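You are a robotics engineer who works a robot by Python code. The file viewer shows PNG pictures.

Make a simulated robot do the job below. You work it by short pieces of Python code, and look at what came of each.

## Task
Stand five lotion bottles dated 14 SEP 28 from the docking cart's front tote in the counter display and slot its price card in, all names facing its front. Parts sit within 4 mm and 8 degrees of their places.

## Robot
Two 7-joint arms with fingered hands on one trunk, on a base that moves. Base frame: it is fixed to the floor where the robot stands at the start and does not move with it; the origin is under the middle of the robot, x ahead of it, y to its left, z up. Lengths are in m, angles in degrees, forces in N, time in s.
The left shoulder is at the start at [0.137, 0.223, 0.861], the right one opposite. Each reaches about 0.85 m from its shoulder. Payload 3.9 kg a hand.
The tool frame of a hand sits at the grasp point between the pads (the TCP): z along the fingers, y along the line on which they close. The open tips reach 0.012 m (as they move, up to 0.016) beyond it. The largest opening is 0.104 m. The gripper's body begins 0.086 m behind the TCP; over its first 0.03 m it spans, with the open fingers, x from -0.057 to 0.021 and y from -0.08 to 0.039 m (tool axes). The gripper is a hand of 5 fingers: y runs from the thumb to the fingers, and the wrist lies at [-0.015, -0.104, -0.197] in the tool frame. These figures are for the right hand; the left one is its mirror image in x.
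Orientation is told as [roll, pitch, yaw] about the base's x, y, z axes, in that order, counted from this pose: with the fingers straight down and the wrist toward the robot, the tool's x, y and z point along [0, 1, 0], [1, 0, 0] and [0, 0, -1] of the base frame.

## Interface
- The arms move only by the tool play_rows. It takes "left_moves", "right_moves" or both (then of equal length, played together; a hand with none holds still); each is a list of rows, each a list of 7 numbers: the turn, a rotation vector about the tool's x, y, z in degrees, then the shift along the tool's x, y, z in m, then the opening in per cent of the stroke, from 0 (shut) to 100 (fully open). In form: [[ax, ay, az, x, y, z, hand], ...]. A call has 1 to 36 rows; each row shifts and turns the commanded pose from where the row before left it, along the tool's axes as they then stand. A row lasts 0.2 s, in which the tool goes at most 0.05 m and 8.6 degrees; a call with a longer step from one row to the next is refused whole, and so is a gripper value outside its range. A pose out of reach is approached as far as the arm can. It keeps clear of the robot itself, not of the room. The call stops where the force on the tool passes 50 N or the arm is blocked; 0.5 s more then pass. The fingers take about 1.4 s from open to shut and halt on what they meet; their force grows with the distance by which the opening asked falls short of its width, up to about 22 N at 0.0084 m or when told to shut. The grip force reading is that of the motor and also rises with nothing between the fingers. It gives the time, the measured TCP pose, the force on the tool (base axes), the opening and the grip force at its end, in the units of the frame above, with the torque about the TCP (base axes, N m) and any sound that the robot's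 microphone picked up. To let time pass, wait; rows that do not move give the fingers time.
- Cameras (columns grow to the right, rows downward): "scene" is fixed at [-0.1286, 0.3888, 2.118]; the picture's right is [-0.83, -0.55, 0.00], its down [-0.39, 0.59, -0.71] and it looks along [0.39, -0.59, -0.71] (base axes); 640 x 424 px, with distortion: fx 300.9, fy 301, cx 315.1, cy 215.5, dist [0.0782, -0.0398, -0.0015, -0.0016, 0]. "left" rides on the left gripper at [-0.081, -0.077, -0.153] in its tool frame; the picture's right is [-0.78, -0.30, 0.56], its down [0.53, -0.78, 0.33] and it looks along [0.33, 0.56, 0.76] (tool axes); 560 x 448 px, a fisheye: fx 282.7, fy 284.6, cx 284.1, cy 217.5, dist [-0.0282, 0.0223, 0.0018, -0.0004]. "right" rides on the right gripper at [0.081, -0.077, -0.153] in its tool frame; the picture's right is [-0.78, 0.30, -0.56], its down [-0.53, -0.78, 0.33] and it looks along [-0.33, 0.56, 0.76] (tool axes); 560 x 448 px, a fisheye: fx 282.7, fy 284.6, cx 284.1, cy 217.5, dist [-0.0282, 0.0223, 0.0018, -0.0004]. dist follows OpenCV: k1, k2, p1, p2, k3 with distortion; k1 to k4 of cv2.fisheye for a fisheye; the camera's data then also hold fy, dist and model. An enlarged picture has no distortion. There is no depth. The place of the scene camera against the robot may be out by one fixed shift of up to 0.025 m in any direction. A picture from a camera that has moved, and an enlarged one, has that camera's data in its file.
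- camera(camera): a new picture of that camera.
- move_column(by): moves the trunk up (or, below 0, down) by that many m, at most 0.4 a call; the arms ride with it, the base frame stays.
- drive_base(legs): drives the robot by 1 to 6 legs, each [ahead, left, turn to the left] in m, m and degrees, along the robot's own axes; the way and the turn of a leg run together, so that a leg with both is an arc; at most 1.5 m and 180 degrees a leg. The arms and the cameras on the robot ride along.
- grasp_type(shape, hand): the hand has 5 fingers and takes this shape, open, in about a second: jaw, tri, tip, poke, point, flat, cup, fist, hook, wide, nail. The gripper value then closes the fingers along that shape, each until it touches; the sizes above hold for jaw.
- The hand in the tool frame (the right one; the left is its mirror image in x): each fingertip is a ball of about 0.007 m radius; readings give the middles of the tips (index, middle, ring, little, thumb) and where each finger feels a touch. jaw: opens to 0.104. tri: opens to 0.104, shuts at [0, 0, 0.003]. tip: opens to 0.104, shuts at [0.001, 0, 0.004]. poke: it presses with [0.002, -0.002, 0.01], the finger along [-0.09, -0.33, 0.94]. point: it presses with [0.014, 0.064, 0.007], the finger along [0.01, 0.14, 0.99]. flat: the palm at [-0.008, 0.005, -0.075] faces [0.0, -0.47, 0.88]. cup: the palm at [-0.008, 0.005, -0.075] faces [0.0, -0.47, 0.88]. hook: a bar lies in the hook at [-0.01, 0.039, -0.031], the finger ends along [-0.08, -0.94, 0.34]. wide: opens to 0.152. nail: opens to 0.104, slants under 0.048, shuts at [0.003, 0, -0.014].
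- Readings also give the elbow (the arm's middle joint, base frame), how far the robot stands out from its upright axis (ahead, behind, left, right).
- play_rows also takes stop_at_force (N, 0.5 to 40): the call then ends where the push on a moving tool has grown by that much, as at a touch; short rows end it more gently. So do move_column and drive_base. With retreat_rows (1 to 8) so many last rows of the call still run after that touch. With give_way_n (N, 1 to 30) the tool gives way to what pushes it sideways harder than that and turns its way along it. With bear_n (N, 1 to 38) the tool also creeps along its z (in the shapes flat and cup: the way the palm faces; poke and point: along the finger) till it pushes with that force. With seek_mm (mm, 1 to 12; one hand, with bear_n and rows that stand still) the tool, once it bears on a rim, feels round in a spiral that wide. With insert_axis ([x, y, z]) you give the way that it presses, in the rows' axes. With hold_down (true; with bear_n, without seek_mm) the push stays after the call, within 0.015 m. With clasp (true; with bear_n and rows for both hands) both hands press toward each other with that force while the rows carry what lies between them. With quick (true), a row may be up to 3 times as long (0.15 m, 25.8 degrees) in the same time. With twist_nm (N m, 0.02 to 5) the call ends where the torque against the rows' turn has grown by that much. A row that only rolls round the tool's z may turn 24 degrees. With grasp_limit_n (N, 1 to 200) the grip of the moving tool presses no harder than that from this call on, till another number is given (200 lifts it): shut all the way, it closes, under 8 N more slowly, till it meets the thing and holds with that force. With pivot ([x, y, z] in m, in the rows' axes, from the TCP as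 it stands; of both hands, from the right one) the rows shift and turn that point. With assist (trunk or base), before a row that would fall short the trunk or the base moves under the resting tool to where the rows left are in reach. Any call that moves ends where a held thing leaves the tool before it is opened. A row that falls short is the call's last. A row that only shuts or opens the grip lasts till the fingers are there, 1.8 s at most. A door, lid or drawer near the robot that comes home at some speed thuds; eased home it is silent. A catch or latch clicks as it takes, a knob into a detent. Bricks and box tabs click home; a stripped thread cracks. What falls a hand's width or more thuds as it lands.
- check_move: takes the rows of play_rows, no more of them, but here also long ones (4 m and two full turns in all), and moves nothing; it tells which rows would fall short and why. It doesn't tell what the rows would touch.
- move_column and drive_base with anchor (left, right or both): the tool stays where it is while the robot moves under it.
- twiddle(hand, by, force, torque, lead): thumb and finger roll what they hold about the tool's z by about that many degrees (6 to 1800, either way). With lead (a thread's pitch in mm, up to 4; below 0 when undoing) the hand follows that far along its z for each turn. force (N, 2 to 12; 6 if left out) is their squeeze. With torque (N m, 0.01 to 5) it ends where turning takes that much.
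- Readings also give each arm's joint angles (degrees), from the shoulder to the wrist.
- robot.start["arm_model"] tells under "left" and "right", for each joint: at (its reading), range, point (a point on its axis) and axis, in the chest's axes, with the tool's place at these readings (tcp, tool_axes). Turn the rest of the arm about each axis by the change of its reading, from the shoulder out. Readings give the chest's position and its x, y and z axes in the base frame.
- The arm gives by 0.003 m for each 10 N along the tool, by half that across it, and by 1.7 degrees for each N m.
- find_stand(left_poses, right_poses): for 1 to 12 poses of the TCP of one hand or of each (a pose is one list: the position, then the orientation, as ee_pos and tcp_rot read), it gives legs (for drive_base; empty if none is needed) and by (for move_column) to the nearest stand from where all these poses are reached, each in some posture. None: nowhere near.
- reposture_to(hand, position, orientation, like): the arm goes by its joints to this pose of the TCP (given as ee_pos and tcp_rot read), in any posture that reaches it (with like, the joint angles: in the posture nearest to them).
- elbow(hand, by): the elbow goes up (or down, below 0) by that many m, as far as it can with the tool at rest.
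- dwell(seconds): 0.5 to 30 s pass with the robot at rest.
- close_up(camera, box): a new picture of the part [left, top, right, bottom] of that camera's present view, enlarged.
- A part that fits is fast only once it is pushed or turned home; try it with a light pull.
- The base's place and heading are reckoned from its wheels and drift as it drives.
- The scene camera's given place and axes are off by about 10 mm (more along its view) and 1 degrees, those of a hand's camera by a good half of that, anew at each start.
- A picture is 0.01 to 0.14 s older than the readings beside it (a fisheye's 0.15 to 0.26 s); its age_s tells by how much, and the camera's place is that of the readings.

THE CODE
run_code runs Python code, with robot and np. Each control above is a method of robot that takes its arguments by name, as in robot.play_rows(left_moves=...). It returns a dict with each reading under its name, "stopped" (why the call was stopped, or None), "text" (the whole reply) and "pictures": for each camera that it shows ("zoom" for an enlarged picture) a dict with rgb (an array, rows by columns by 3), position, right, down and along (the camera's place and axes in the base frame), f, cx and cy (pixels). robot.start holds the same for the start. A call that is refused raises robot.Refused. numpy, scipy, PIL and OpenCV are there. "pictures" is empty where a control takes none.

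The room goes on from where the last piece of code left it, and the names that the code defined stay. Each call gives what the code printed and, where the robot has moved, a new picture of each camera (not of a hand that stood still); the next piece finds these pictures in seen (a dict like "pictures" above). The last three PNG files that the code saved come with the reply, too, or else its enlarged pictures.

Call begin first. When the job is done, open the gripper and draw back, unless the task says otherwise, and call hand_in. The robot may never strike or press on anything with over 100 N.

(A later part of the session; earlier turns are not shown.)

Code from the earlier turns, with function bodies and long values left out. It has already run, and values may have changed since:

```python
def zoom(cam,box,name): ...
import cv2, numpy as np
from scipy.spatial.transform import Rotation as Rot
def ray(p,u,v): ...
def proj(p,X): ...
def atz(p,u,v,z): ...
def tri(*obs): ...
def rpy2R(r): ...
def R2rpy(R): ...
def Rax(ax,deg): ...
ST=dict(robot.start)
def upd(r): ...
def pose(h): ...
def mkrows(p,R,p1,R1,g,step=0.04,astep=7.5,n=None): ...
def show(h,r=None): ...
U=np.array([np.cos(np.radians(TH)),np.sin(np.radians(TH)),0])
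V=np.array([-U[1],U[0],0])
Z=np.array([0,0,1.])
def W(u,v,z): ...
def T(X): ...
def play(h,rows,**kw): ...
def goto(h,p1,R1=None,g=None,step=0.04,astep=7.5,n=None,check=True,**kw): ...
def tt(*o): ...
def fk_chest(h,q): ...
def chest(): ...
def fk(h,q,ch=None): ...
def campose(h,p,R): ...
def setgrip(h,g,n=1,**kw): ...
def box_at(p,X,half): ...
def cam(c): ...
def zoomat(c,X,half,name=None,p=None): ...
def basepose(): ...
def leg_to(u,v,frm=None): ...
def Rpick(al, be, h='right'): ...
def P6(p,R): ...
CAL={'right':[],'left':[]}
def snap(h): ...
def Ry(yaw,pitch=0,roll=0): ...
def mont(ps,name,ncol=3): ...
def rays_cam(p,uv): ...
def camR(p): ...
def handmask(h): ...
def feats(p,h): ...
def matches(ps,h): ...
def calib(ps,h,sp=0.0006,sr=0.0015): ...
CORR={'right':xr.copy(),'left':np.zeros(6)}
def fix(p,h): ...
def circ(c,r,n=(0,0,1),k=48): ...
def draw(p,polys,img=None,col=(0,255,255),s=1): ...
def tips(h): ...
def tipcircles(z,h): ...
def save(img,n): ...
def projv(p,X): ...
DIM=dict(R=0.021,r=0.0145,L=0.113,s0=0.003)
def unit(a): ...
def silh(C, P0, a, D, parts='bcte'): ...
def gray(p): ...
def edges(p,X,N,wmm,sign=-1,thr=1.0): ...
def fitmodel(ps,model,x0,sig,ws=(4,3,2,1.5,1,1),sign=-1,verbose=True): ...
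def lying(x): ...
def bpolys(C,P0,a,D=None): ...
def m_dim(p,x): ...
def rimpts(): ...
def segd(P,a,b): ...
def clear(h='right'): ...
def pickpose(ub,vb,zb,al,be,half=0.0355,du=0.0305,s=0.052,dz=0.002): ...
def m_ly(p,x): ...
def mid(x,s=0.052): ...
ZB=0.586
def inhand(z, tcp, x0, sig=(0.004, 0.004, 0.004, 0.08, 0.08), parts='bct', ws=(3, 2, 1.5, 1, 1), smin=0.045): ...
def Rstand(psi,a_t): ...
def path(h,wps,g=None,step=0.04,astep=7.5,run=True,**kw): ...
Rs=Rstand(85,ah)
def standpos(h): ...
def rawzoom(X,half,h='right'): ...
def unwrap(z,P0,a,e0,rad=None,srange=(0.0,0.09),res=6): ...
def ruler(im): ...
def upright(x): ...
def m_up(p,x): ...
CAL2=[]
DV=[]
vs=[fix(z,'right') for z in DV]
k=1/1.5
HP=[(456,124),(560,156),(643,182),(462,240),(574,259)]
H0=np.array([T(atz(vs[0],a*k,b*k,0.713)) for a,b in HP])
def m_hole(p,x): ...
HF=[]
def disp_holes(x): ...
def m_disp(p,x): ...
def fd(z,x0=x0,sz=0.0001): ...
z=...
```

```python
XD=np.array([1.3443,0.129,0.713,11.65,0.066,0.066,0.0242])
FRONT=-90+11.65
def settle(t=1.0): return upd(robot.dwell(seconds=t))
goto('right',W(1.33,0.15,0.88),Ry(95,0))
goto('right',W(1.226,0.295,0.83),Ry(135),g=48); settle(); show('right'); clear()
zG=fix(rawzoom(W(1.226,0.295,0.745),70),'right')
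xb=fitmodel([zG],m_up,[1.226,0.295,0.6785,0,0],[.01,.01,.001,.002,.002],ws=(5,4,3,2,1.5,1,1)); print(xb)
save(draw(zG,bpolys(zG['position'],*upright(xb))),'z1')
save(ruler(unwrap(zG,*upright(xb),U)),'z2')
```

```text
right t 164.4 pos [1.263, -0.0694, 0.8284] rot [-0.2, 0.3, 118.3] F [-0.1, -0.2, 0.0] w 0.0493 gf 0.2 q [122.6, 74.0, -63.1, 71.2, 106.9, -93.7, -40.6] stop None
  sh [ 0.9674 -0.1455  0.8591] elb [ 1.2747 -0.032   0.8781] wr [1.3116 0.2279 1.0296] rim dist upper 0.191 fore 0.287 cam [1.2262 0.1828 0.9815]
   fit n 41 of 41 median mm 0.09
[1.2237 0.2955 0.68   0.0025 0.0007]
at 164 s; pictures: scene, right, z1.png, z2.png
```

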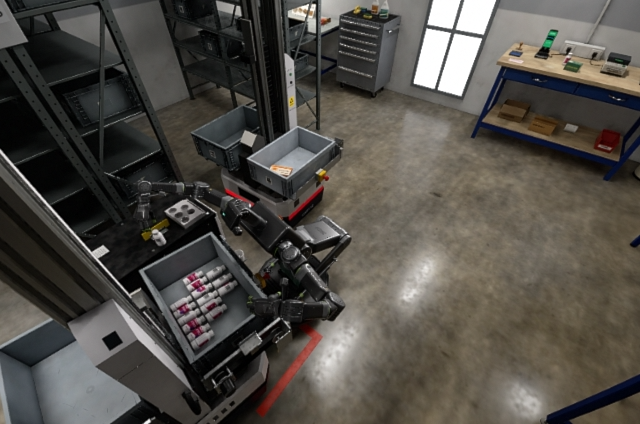

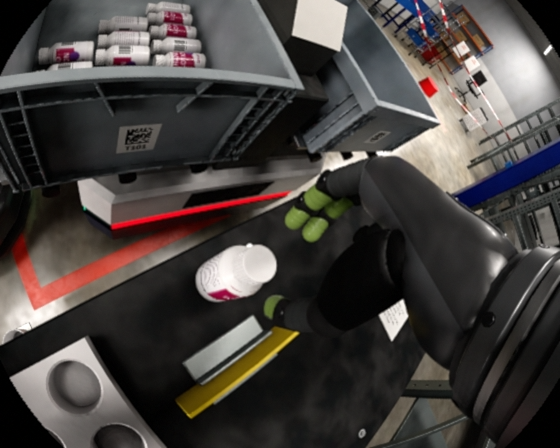

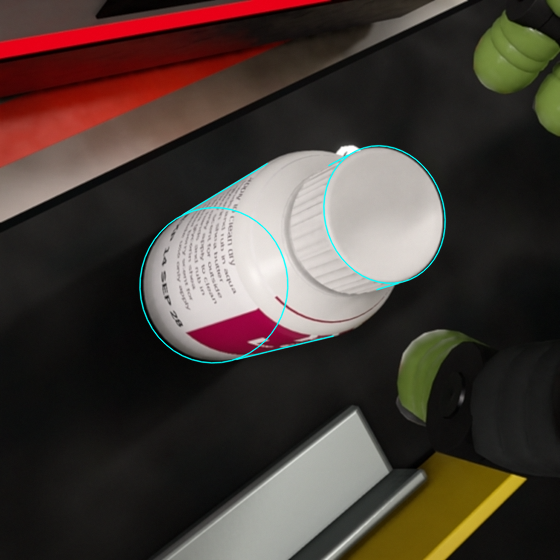

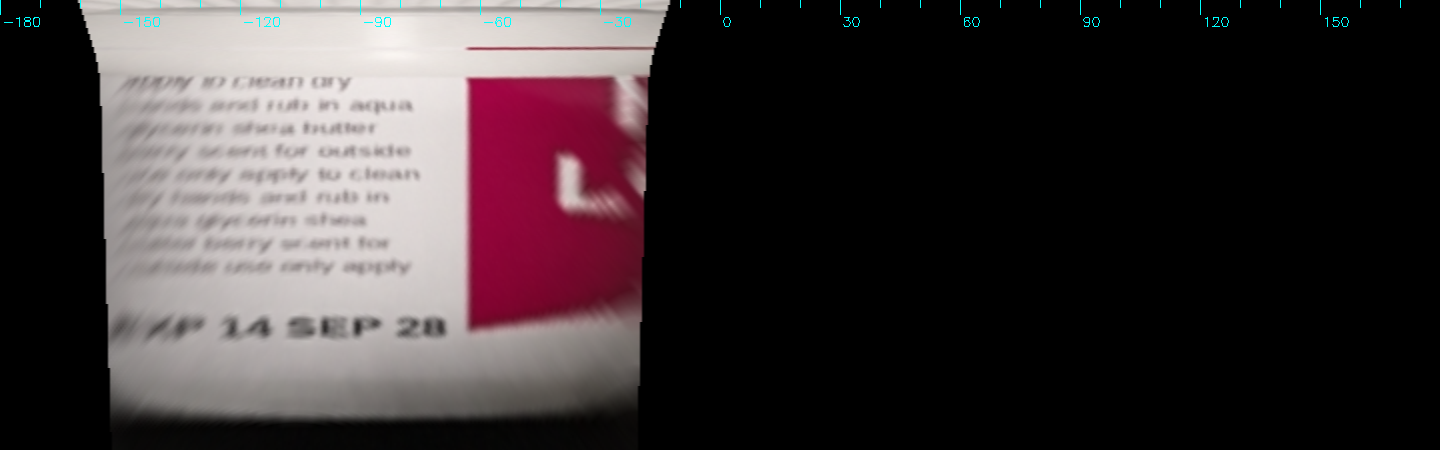

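```python
def goex(h,p1,R1,tol=0.0008,**kw):
    goto(h,p1,R1,**kw); settle(0.5)
    for i in range(2):
        p,R=pose(h)
        if np.linalg.norm(p-p1)<tol and np.degrees(Rot.from_matrix(R.T@R1).magnitude())<0.5: break
        goto(h,p1,R1,check=False); settle(0.5)
def capgrasp(xb,yaw):
    R=Ry(yaw); c=W(xb[0],xb[1],0.7825)-R[:,1]*0.0005
    goex('right',c+Z*0.022,R)
    goto('right',c,R,step=0.006,stop_at_force=3); settle(0.5); show('right'); print(T(pose('right')[0]))
    r=setgrip('right',0,grasp_limit_n=12); show('right'); print(ST['right_fingertips'],r.get('right_touch'))
capgrasp(xb,135)
zI=fix(rawzoom(W(1.226,0.295,0.75),80),'right')
p,R=pose('right'); r=goto('right',p+Z*0.05,Ry(135),step=0.01); settle(); show('right'); print(ST['right_fingertips'],r.get('right_touch'))
def held(z=None,x0=None):
    p,R=pose('right')
    z=z or fix(rawzoom(p+R[:,2]*0.04,80),'right')
    c=T(p-Z*0.1025)
    def geo(x):
        a=unit(Z+U*x[3]+V*x[4]); return W(*x[:3])-a*0.1,a
    m=lambda pp,x: silh(pp['position'],*geo(x),DIM,'bce')
    x=fitmodel([z],m,[*T(p-Z*0.0035),0,0],[.003,.003,.002,.08,.08],ws=(6,4,3,2,1.5,1,1))
    P,a=geo(x); print('held: cap rel tool',R.T@(W(*x[:3])-p),'base',T(P),'tilt deg',np.degrees(x[3:]))
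    return z,P,a
zJ,P,a=held()
mont([zI,draw(zJ,bpolys(zJ['position'],P,a))],'z1'); save(ruler(unwrap(zJ,P,a,U)),'z2')
```

```text
right t 169.2 pos [1.2569, -0.0679, 0.7828] rot [0.0, 0.4, 118.3] F [-0.3, 0.5, -0.5] w 0.0493 gf 0.0 q [115.4, 77.3, -63.9, 76.2, 109.0, -86.4, -41.5] stop None
[1.2239 0.294  0.7828]
right t 170.8 pos [1.2569, -0.0676, 0.7825] rot [0.1, 0.4, 118.3] F [-0.2, 0.1, 0.7] w 0.0247 gf 8.7 q [115.4, 77.3, -63.9, 76.2, 109.0, -86.4, -41.5] stop None
[[0.0084, 0.0178, 0.0038], [-0.0097, 0.0164, 0.003], [-0.0248, -0.0068, -0.057], [-0.0353, -0.0084, -0.0635], [-0.0002, -0.0218, 0.0029]] [[0.0065, 0.0138, 0.0041], [-0.0045, 0.0125, 0.004], None, None, [0.0003, -0.0149, 0.0018]]
right t 173.5 pos [1.2577, -0.0666, 0.8322] rot [0.1, -0.2, 118.9] F [0.1, -0.2, -1.8] w 0.022 gf 11.7 q [121.3, 73.3, -60.6, 71.3, 106.5, -94.5, -40.0] stop None
[[0.0092, 0.0186, 0.004], [-0.0095, 0.016, 0.0028], [-0.0255, -0.0041, -0.0655], [-0.037, -0.0063, -0.0703], [-0.0005, -0.02, 0.0036]] [[0.0084, 0.0137, 0.0042], [-0.0065, 0.0119, 0.0031], None, None, [0.0015, -0.0151, 0.0031]]
   fit n 40 of 41 median mm 0.06
held: cap rel tool [ 0.0018 -0.0012  0.0014] base [1.2229 0.2968 0.7309] tilt deg [ 0.5414 -1.9978]
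at 174 s; pictures: scene, right, z1.png, z2.png
```

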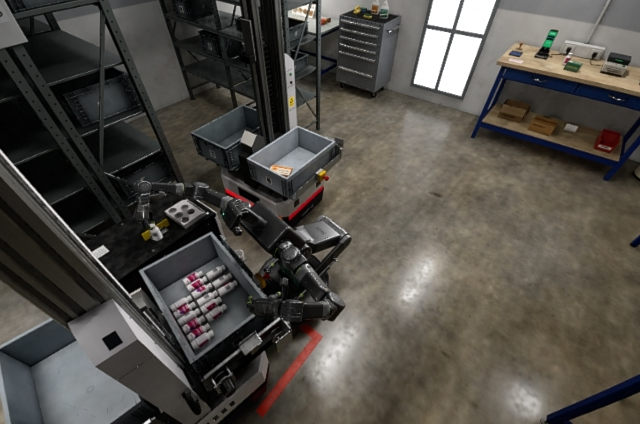

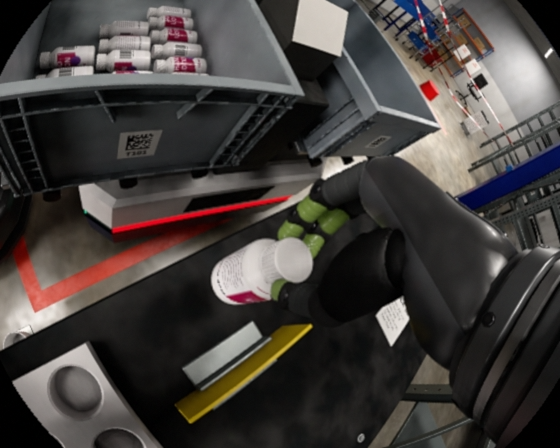

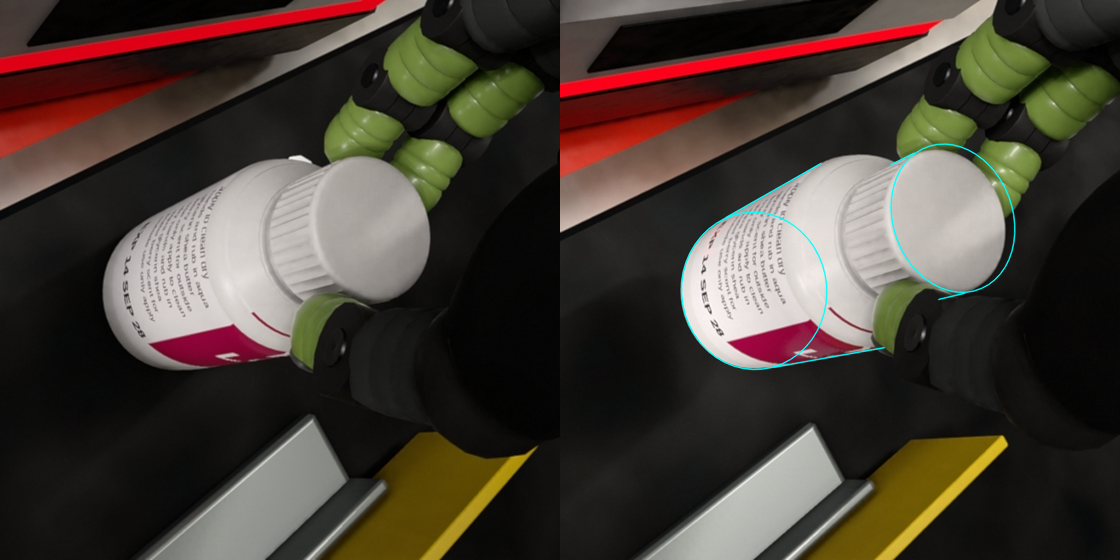

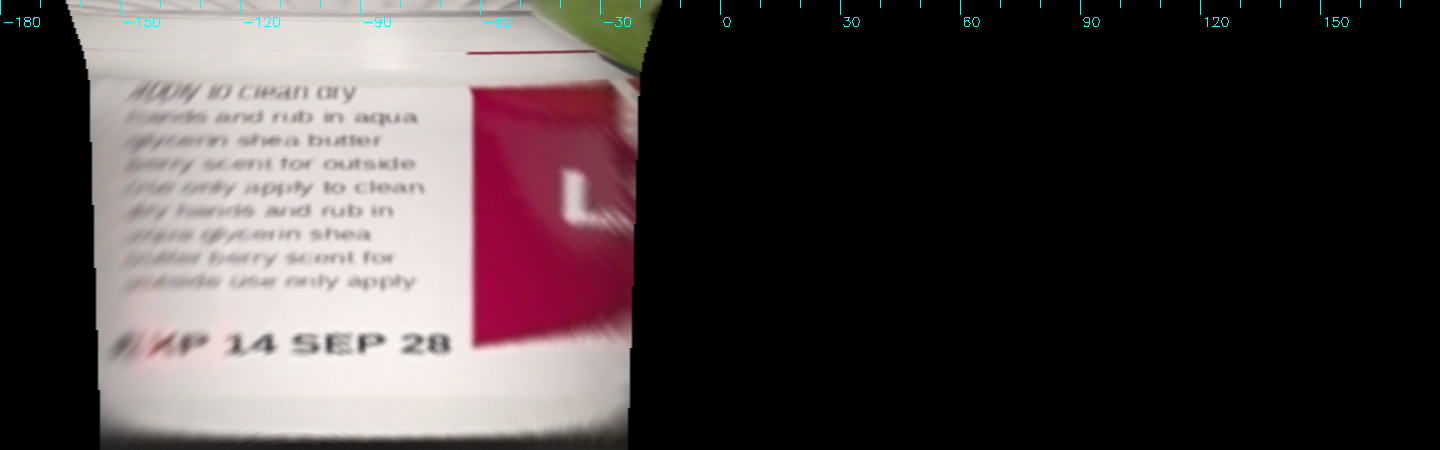

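```python
def held(z=None,half=80):
    p,R=pose('right')
    z=z or fix(rawzoom(p+R[:,2]*0.05,half),'right')
    def geo(x):
        a=unit(Z+U*x[3]+V*x[4]); return W(*x[:3])-a*0.1,a
    m=lambda pp,x: silh(pp['position'],*geo(x),DIM,'bcte')
    if 'HELD' in globals() and HELD is not None:
        a=R@HELD[1]; x0=[*T(p+R@(HELD[0]+HELD[1]*0.1)),a@U,a@V]; ws=(2,1.5,1,1)
    else: x0=[*T(p-Z*0.0035-R[:,1]*0.001),0,0]; ws=(5,4,3,2,1.5,1,1)
    x=fitmodel([z],m,x0,[.003,.003,.0007,.08,.08],ws=ws)
    P,a=geo(x); print('held: cap rel tool',R.T@(W(*x[:3])-p),'base',T(P),'tilt deg',np.degrees(x[3:]))
    return z,P,a
HELD=None
zJ,P,a=held(zJ); p,R=pose('right'); HELD=(R.T@(P-p),R.T@a)
def Rplumb(yaw):
    R=Ry(yaw); a=R@HELD[1]; ax=np.cross(a,Z); return Rot.from_rotvec(ax).as_matrix()@R
def over(hole,h,R): return np.array([hole[0],hole[1],h])-R@HELD[0]
hole=disp_holes(XD)[2]; YAW=135-98.3
Rp=Rplumb(YAW)
goto('right',p+Z*0.045,R,step=0.015)
path('right',[(over(hole,0.775,Rp),Rp)],step=0.02,astep=5)
goex('right',over(hole,0.727,Rp),Rp,step=0.012); show('right'); clear()
zK,P,a=held(half=100)
xd=fitmodel([zK],m_disp,XD,[.003,.003,.0001,.3,.0001,.0001,.0002],ws=(3,2,1.5,1),sign=1); print(xd, 'base-hole',T(P-disp_holes(xd)[2]))
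save(draw(zK,[circ(c,xd[6]) for c in disp_holes(xd)],draw(zK,bpolys(zK['position'],P,a),s=2),col=(255,0,0),s=2),'z1'); save(ruler(unwrap(zK,P,a,U)),'z2')
```

```text
fit n 49 of 50 median mm 0.09
held: cap rel tool [ 0.0022 -0.0016  0.0032] base [1.2229 0.2976 0.7291] tilt deg [ 0.5896 -2.7425]
rows 20
right t 183.6 pos [1.392, -0.2671, 0.8306] rot [1.4, 2.0, 20.5] F [-0.6, -0.4, -0.9] w 0.0217 gf 12.5 q [121.2, 100.8, -60.3, 92.4, 67.1, -96.1, 38.1] stop None
  sh [ 0.9685 -0.1467  0.8568] elb [ 1.2945 -0.1838  0.8635] wr [1.3451 0.0636 1.031 ] rim dist upper 0.217 fore 0.360 cam [1.3066 0.1602 0.9881]
   fit n 47 of 50 median mm 0.15
held: cap rel tool [0.0002 0.0007 0.0022] base [1.4098 0.1415 0.7284] tilt deg [0.4887 0.4542]
   fit n 78 of 140 median mm 0.05
[ 1.3445  0.1276  0.713  11.655   0.0661  0.0661  0.0242] base-hole [0.0006 0.0006 0.0154]
at 184 s; pictures: scene, right, z1.png, z2.png
```

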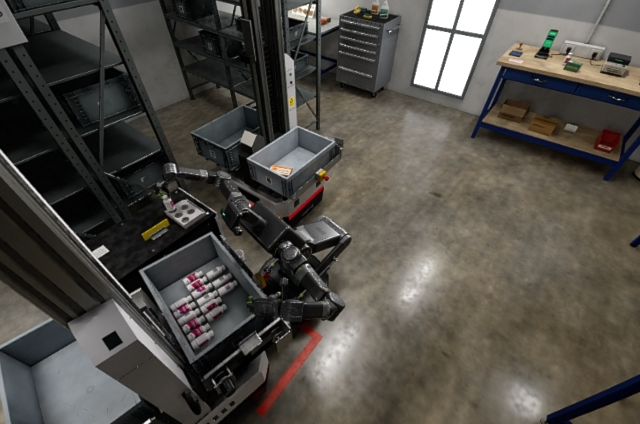

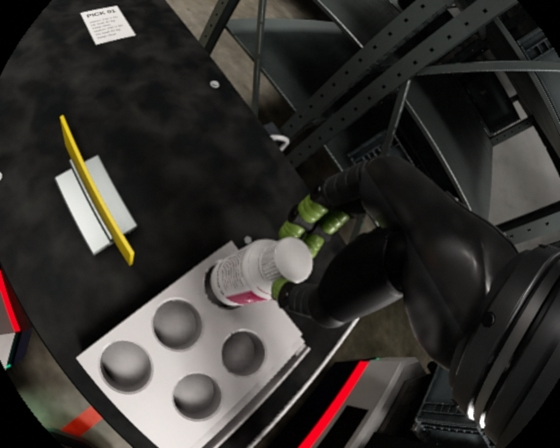

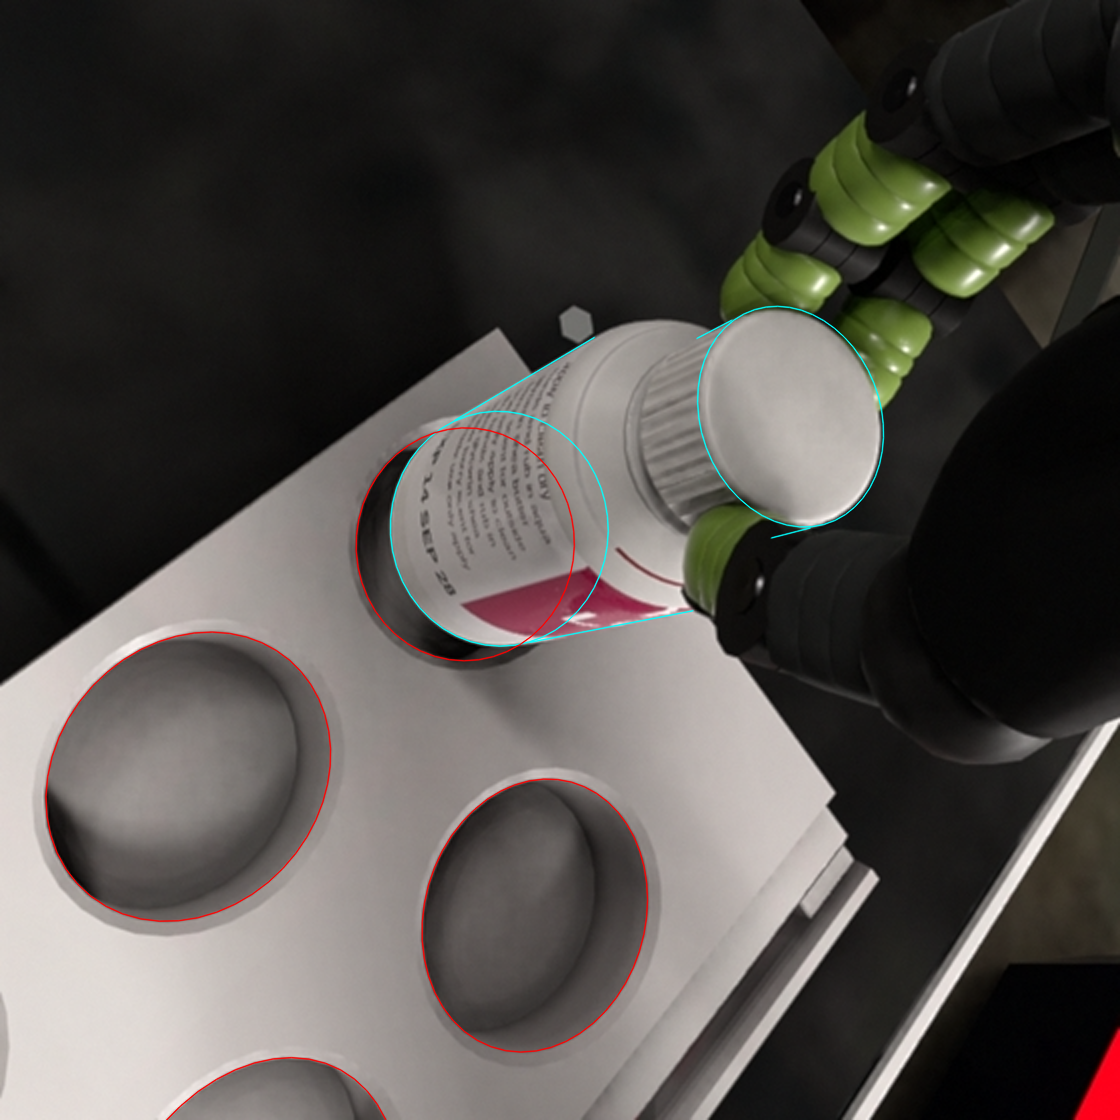

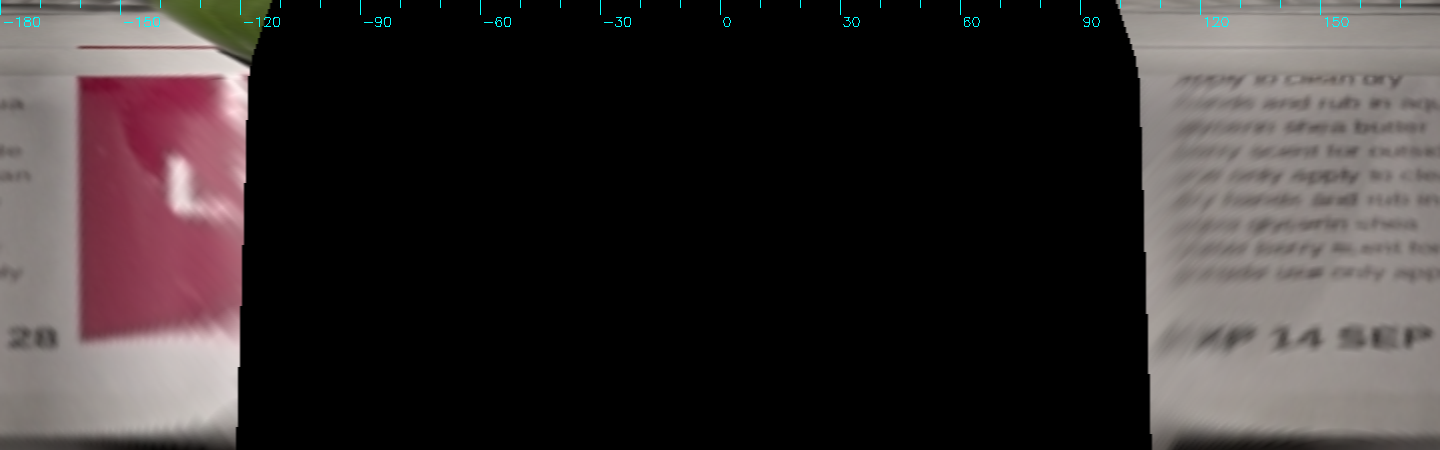

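```python
p,R=pose('right'); HELD=(R.T@(P-p),R.T@a)
d=disp_holes(xd)[2]-P; d[2]=0
Rn=Rax(Z,-1.2)@R
goto('right',p+d,Rn)
r=goto('right',p+d+Z*(0.676-P[2]),Rn,step=0.003,stop_at_force=3); settle(0.5); show('right'); p,R=pose('right'); print('base',T(p+R@HELD[0]))
zK=fix(rawzoom(p+R[:,2]*0.05,90),'right'); save(zK['rgb'],'z1')
```

```text
STOPPED stopped in row 16 (right hand): the force on the tool changed by as much as was asked; the commanded pose now lies on the row's line, as far along as the tool got
right t 188.4 pos [1.3903, -0.2681, 0.791] rot [1.3, 2.1, 18.9] F [0.2, 0.3, -0.7] w 0.0238 gf 12.1 q [121.7, 104.7, -68.4, 96.9, 67.6, -89.8, 43.1] stop None
base [1.4084 0.1398 0.6888]
at 188 s; pictures: scene, right, z1.png
```

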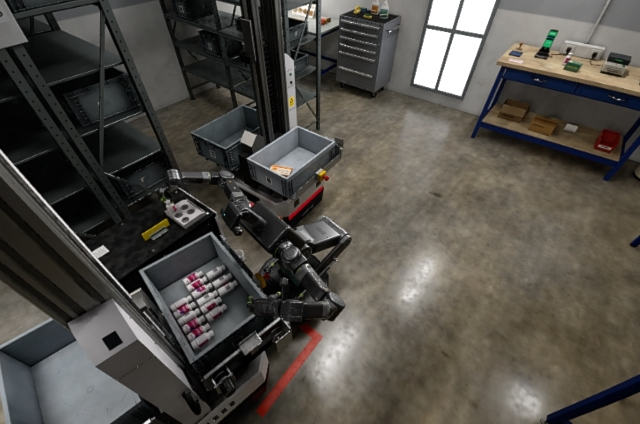

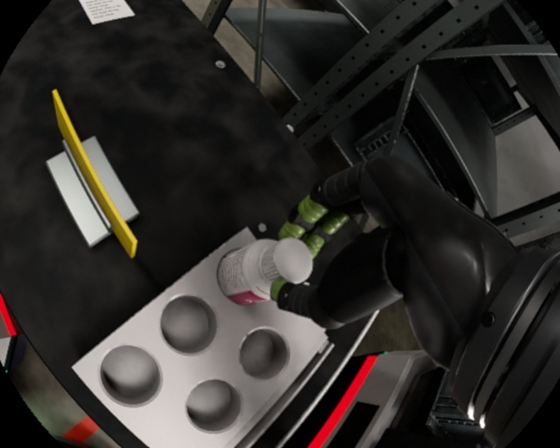

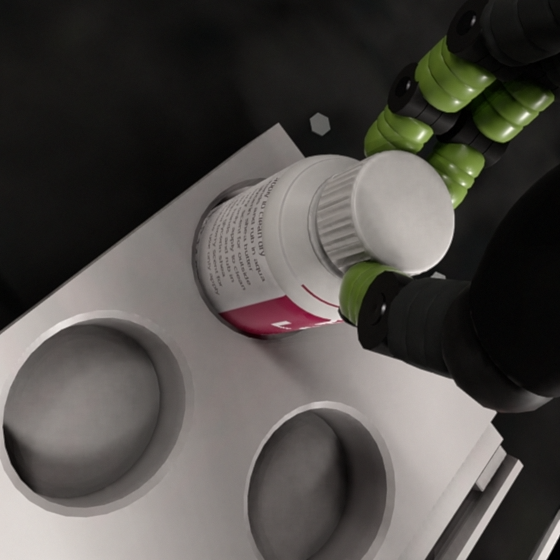

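```python
r=setgrip('right',45); print(r.get('right_touch'))
p,R=pose('right'); goto('right',p+Z*0.06,R,step=0.012)
goto('right',W(1.42,0.03,0.86),Ry(90,-25)); settle(); show('right'); clear()
def name_az(z,P,a,guess):
    # centre of the white lettering 'HAND' / 'LOTION' and band edges, by unwrapping round the guess
    e0=U*np.cos(np.radians(guess))+V*np.sin(np.radians(guess))
    return ruler(unwrap(z,P,a,e0))
def check_bottle(i,z=None,xd=XD):
    h=T(disp_holes(xd)[i])
    z=z or fix(rawzoom(W(h[0],h[1],0.755),50),'right')
    m=lambda p,x: silh(p['position'],*upright(x),dict(DIM,smin=0.035),'bct')
    x=fitmodel([z],m,[h[0],h[1],0.689,0,0],[.004,.004,.003,.004,.004],ws=(3,2,1.5,1,1),sign=0); print(i,x,'off',x[:2]-h[:2])
    return z,x,name_az(z,*upright(x),FRONT)
z,x,im=check_bottle(2)
save(draw(z,bpolys(z['position'],*upright(x))),'z1'); save(im,'z2')
z=fix(rawzoom(disp_holes(XD)[4],70),'right'); save(draw(z,[circ(c-Z*0.024,0.0242) for c in disp_holes(XD)]+[circ(c,0.0242) for c in disp_holes(XD)]),'z3')
```

```text
None
right t 194.9 pos [1.3684, -0.3759, 0.86] rot [0.1, -25.1, 73.5] F [0.7, 0.3, -0.7] w 0.0463 gf 0.1 q [145.3, 122.6, -66.6, 86.6, 107.3, -84.4, -32.4] stop None
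  sh [ 0.9685 -0.1476  0.8581] elb [ 1.2577 -0.2864  0.789 ] wr [ 1.4351 -0.1515  0.9944] rim dist upper 0.218 fore 0.416 cam [ 1.3383 -0.1041  0.966 ]
   fit n 41 of 41 median mm 0.07
2 [ 1.4072  0.1423  0.6873 -0.0002 -0.0005] off [-0.0017 -0.    ]
at 195 s; pictures: scene, right, z1.png, z2.png, z3.png
```

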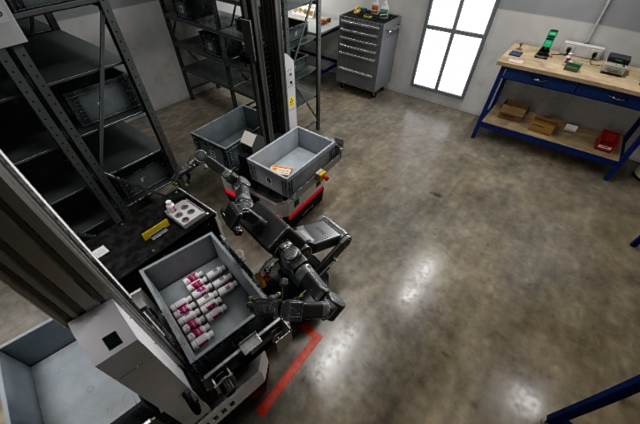

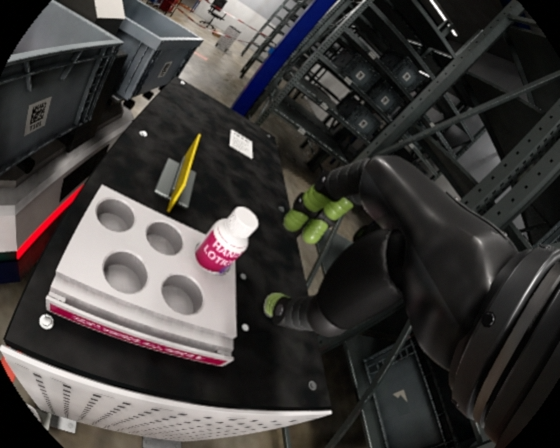

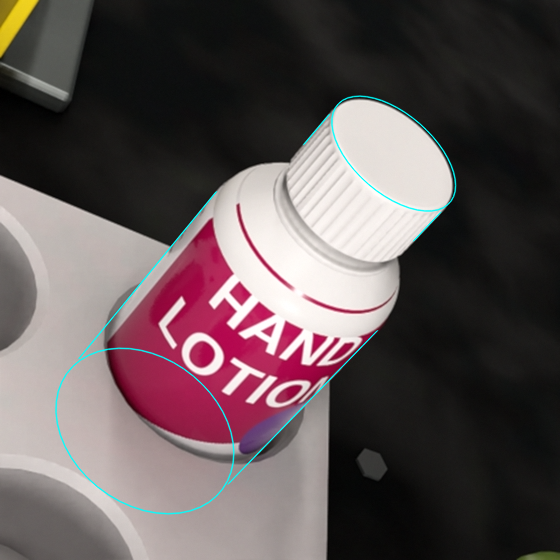

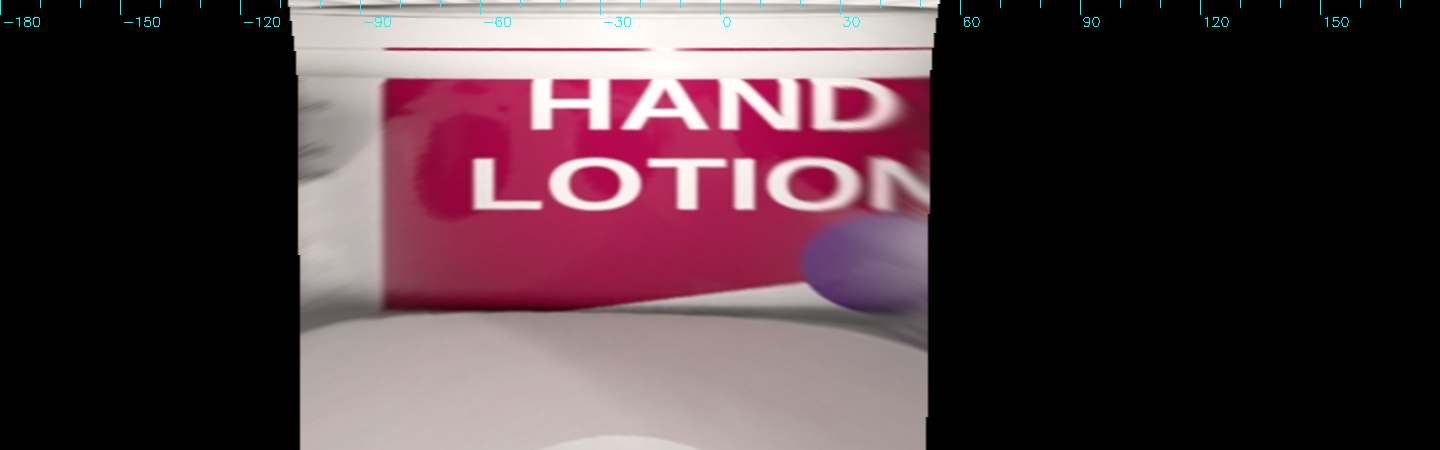

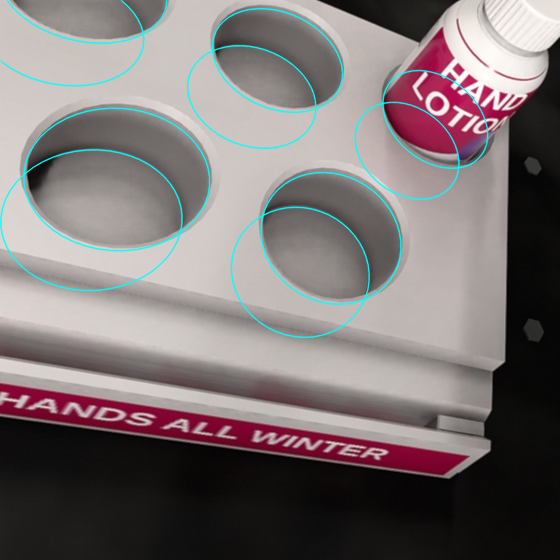

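```python
path('right',[(W(1.25,0.12,0.92),Ry(95,-10)),(W(0.9,0.27,0.90),Ry(150,0,10)),(W(0.66,0.27,0.78),Rpick(20,18))],g=55); clear()
def raise_elbow(zmin=0.90):
    e=ST['right_elbow'][2]
    if e<zmin: upd(robot.elbow(hand='right',by=float(zmin-e)))
raise_elbow(0.92)
goto('right',W(0.66,0.26,0.68),Rpick(20,18)); settle(); show('right'); clear()
zC=fix(rawzoom(W(0.68,0.28,0.59),95),'right')
def fl(z,x0,ws=(5,4,3,2,1.5,1,1),sz=0.001): return fitmodel([z],m_ly,x0,[.006,.006,sz,.05],ws=ws)
x6=fl(zC,[0.6643,0.3096,ZB,0.028]); x5=fl(zC,[0.722,0.310,ZB,0.03]); xa6=fl(zC,[0.585,0.424,ZB,0.0]); xa5=fl(zC,[0.635,0.424,ZB,0.0]); print(x6,x5,xa6,xa5)
def drawl(z,xs,s=2): return draw(z,sum([bpolys(z['position'],*lying(x)) for x in xs],[])+tipcircles(z,'right'),s=s)
save(drawl(zC,[x6,x5,xa6,xa5]),'z1')
```

```text
rows 23
  sh [ 0.9659 -0.1449  0.858 ] elb [0.9912 0.1759 0.9225] wr [0.6995 0.2138 0.9953] rim dist upper 0.118 fore 0.145 cam [0.6969 0.1411 0.9132]
right t 202.8 pos [0.7075, 0.061, 0.6789] rot [-20.2, 17.9, 163.9] F [-0.2, 0.6, -0.1] w 0.0553 gf 0.1 q [119.2, 11.4, -85.3, 99.1, 76.1, -74.1, -9.0] stop None
  sh [ 0.9659 -0.1448  0.8579] elb [1.0033 0.181  0.87  ] wr [0.7022 0.2049 0.895 ] rim dist upper 0.087 fore 0.092 cam [0.6994 0.1321 0.8126]
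   fit n 46 of 50 median mm 0.19
   fit n 48 of 50 median mm 0.18
   fit n 15 of 50 median mm 0.23
   fit n 14 of 50 median mm 0.23
[0.6651 0.3108 0.5867 0.0306] [0.7232 0.3113 0.587  0.0178] [0.5823 0.4262 0.5862 0.0272] [ 0.6369  0.423   0.5861 -0.0012]
at 203 s; pictures: scene, right, z1.png
```

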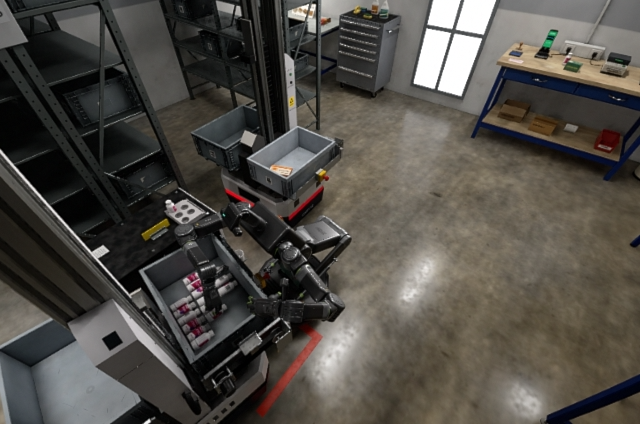

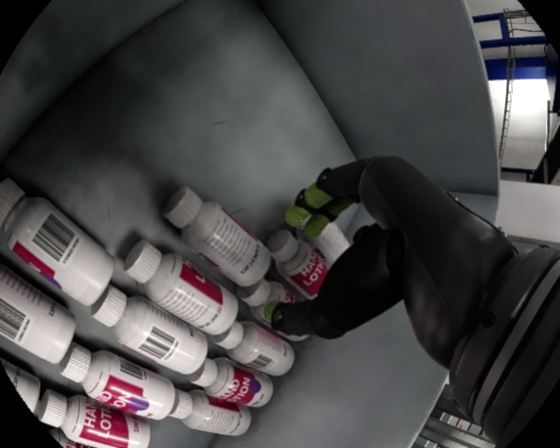

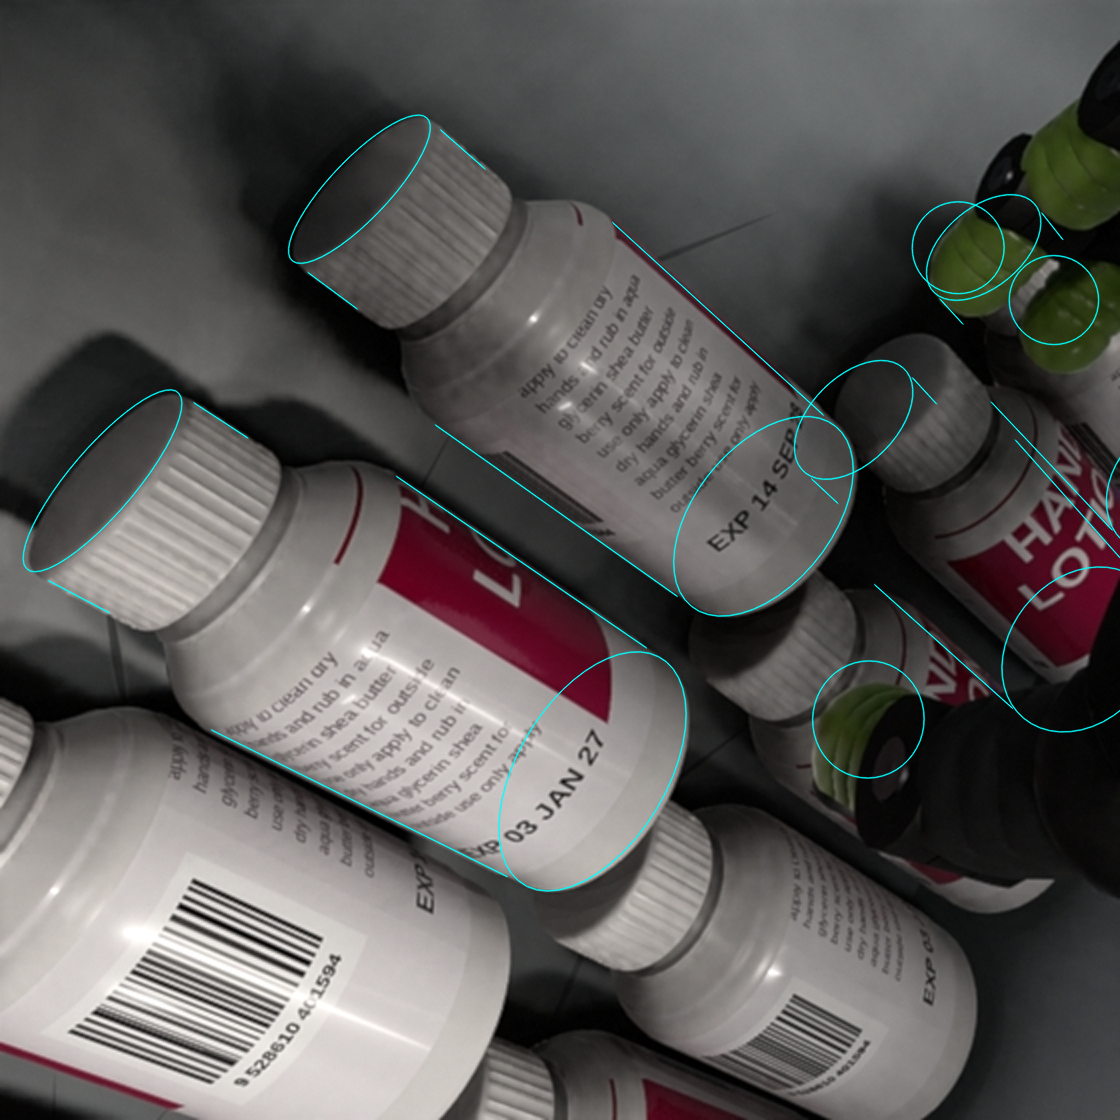

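```python
Ms=np.array([np.r_[c['tcp'][1].T@(c['position']-c['tcp'][0]),Rot.from_matrix(c['tcp'][1].T@camR(c)).as_rotvec()] for c in CAL['right']+CAL2])
print(np.round(Ms[:,:3]*1000,1).T); MNT=np.median(Ms,0); print(MNT)
def tcp_of(z):
    Rc=camR(z); pc=z['position']
    if z.get('fixed'):
        x=CORR['right']; Rc=Rc@Rot.from_rotvec(x[:3]).as_matrix().T; pc=pc-Rc@x[3:6]
    R=Rc@Rot.from_rotvec(MNT[3:]).as_matrix().T
    return pc-R@MNT[:3],R
print(tcp_of(zC)[0]-pose('right')[0])
def pickpose2(x,al,be,du,hth,s=0.052,half=0.0355):
    P,a=lying(x); Rz_=Rax(Z,np.degrees(x[3])); R=Rz_@Rpick(al,be)
    th=P+a*s+(Rz_@U)*du+Z*hth
    return th-R@np.array([0,-half,0.003]),R
def descend_and_close(pg,Rg,lim=14):
    goex('right',pg+Z*0.028,Rg); clear()
    r=goto('right',pg,Rg,step=0.004,stop_at_force=2.5); settle(0.5); show('right'); print([T(t) for t in tips('right')[[0,1,4]]],r.get('right_touch'))
    z=fix(rawzoom(pose('right')[0],110),'right')
    r=setgrip('right',0,n=2,grasp_limit_n=lim); show('right'); print(ST['right_fingertips'],r.get('right_touch'))
    return z
gap=(mid(x5)[0]-mid(x6)[0])/2; print(gap)
pg,Rg=pickpose2(x6,20,16,gap-0.0005,0.0125)
raise_elbow(0.90)
zD=descend_and_close(pg,Rg)
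p,R=pose('right')
r=goto('right',p+Z*0.04,Rg,step=0.008); settle(0.5); show('right'); print(r.get('right_touch'))
zE=fix(rawzoom(pose('right')[0],110),'right')
xh,Ph,ah,im=inhand(zE,tcp_of(zE),[0,-0.005,0.007,np.radians(21),0],sig=(.004,.002,.003,.08,.05)); print(xh,np.degrees(xh[3:]))
mont([zD,im],'z1')
```

```text
[[  80.5   81.9   81.3   81.2   81.2   81.4   81.    80.    81.2   79.6   80.4   79.    80.8   81.8   81.1   80.8   80.6   80.8   81.    80.5   79.5   80.7
    81.2]
 [ -76.4  -78.3  -76.9  -77.8  -78.1  -78.2  -77.1  -76.   -77.7  -76.3  -75.2  -76.1  -77.4  -77.5  -77.3  -76.8  -76.7  -77.9  -76.5  -76.   -76.7  -79.2
   -77.6]
 [-152.  -151.5 -151.3 -153.3 -153.4 -153.5 -151.4 -151.8 -152.5 -152.6 -152.4 -150.6 -154.  -153.4 -151.2 -151.6 -150.5 -151.2 -153.  -153.9 -153.5 -153.4
  -152.4]]
[ 0.0808 -0.0771 -0.1524 -0.6743  0.672   2.5068]
[ 0.0017 -0.0002  0.0018]
0.028698021142366303
  sh [ 0.9669 -0.1461  0.8581] elb [1.0095 0.1793 0.8642] wr [0.7086 0.2004 0.8337] rim dist upper 0.084 fore 0.085 cam [0.7048 0.1285 0.7521]
right t 209.5 pos [0.7053, 0.0603, 0.5939] rot [-20.1, 16.1, 165.0] F [0.5, -0.4, -0.1] w 0.0553 gf 0.0 q [115.9, 12.2, -97.5, 99.9, 69.6, -60.4, -5.7] stop None
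[array([0.6273, 0.2507, 0.5775]), array([0.623 , 0.2677, 0.5836]), array([0.6934, 0.2619, 0.6016])] None
right t 211.2 pos [0.7054, 0.0603, 0.5939] rot [-20.2, 16.1, 165.0] F [-0.3, 1.1, 1.0] w 0.0365 gf 13.9 q [115.9, 12.2, -97.5, 99.9, 69.6, -60.4, -5.7] stop None
[[0.0092, 0.0214, 0.0041], [-0.008, 0.0211, 0.0027], [-0.0251, -0.0069, -0.0583], [-0.0365, -0.0076, -0.0661], [-0.0001, -0.0335, 0.003]] [[0.0082, 0.0162, 0.0025], [-0.008, 0.0149, 0.0044], None, None, [0.0002, -0.0275, 0.003]]
right t 213.5 pos [0.7055, 0.0594, 0.6328] rot [-19.7, 16.1, 165.3] F [0.5, 0.3, -1.5] w 0.036 gf 13.8 q [119.6, 12.5, -94.8, 100.2, 75.1, -63.0, -7.5] stop None
[[0.0096, 0.0162, 0.0028], [-0.0079, 0.0161, 0.0048], None, None, [0.0001, -0.027, 0.0039]]
   fit n 36 of 41 median mm 0.03
[ 0.0025 -0.0053  0.0083  0.3775 -0.0231] [21.6313 -1.3264]
at 213 s; pictures: scene, right, z1.png
```

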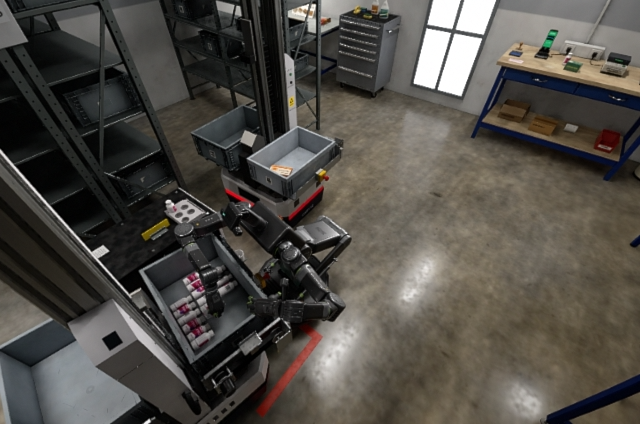

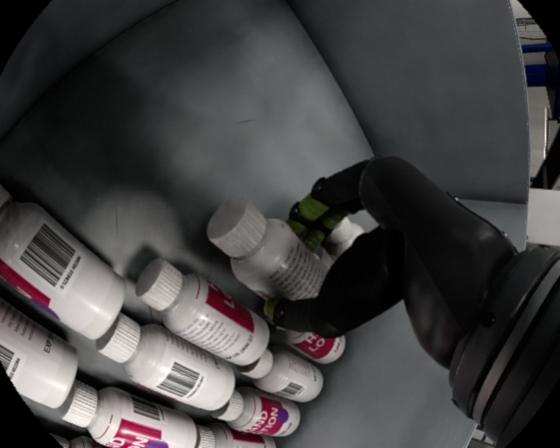

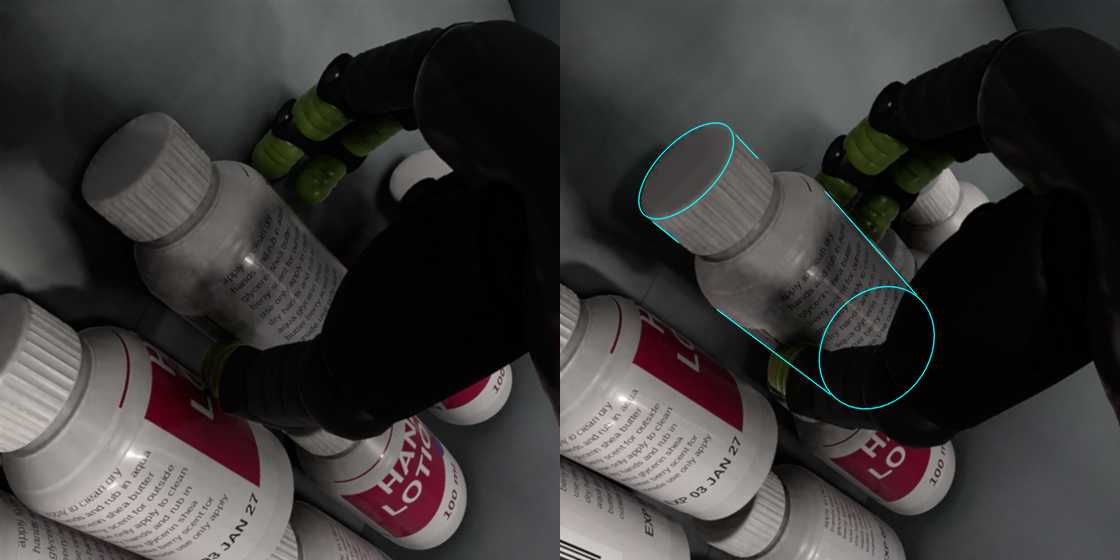

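```python
MNT[:3]=[0.081,-0.077,-0.1527]
def sync(z):
    p,R=tcp_of(z); ST['right_ee_pos']=[round(float(v),5) for v in p]; ST['right_tcp_rot']=[round(float(v),2) for v in R2rpy(R)]
def fz(X,half):
    z=fix(rawzoom(X,half),'right'); sync(z); return z
def measure_inhand(x0):
    z=fz(pose('right')[0],110)
    x,P,a,im=inhand(z,tcp_of(z),x0,sig=(.004,.002,.003,.08,.05)); print('inhand',x[:3],np.degrees(x[3:])); return x,P,a,im
def carry_to_counter():
    global xh,Ph,ah,Rs,im
    p,R=pose('right'); t=T(p)
    goto('right',W(t[0]+0.02,min(t[1],0.30),0.86),R,step=0.025)
    Rs=Rstand(85,ah)
    r=path('right',[(W(max(0.87,t[0]),0.27,0.92),Ry(120,-20)),(W(1.1,0.29,0.92),Rstand(115,ah)),(standpos(0.12),Rs)],step=0.03,astep=6); settle(0.5)
    show('right'); clear()
    xh,Ph,ah,im=measure_inhand(xh); Rs=Rstand(85,ah)
    goto('right',standpos(0.03),Rs,step=0.02); settle(0.5); show('right'); clear()
    xh,Ph,ah,im=measure_inhand(xh); Rs=Rstand(85,ah); save(im,'z1')
carry_to_counter()
z2=zoom('scene',[130,170,250,280],'z2')
```

```text
rows 36
right t 224.8 pos [1.2583, -0.0762, 0.8493] rot [68.3, 1.4, -22.2] F [0.0, -0.4, -1.2] w 0.034 gf 14.1 q [112.6, 91.1, -73.5, 132.3, 26.2, -90.4, 158.7] stop None
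  sh [ 0.9683 -0.147   0.8596] elb [ 1.2958 -0.1259  0.8644] wr [1.1058 0.1052 0.913 ] rim dist upper 0.215 fore 0.160 cam [1.1433 0.182  0.983 ]
   fit n 41 of 41 median mm 0.09
inhand [ 0.0024 -0.0051  0.0083] [24.6112  0.1735]
right t 226.7 pos [1.2606, -0.0775, 0.7631] rot [65.6, -0.1, -21.7] F [1.0, 0.4, -1.5] w 0.034 gf 13.9 q [101.9, 91.9, -80.9, 132.4, 14.9, -85.4, 168.4] stop None
  sh [ 0.9684 -0.147   0.8596] elb [ 1.2961 -0.1298  0.8605] wr [1.1091 0.1072 0.8333] rim dist upper 0.215 fore 0.105 cam [1.1439 0.1873 0.8999]
   fit n 41 of 41 median mm 0.07
inhand [ 0.0032 -0.0051  0.008 ] [26.4898 -1.4914]
at 227 s; pictures: scene, right, z1.png, z2.png
```

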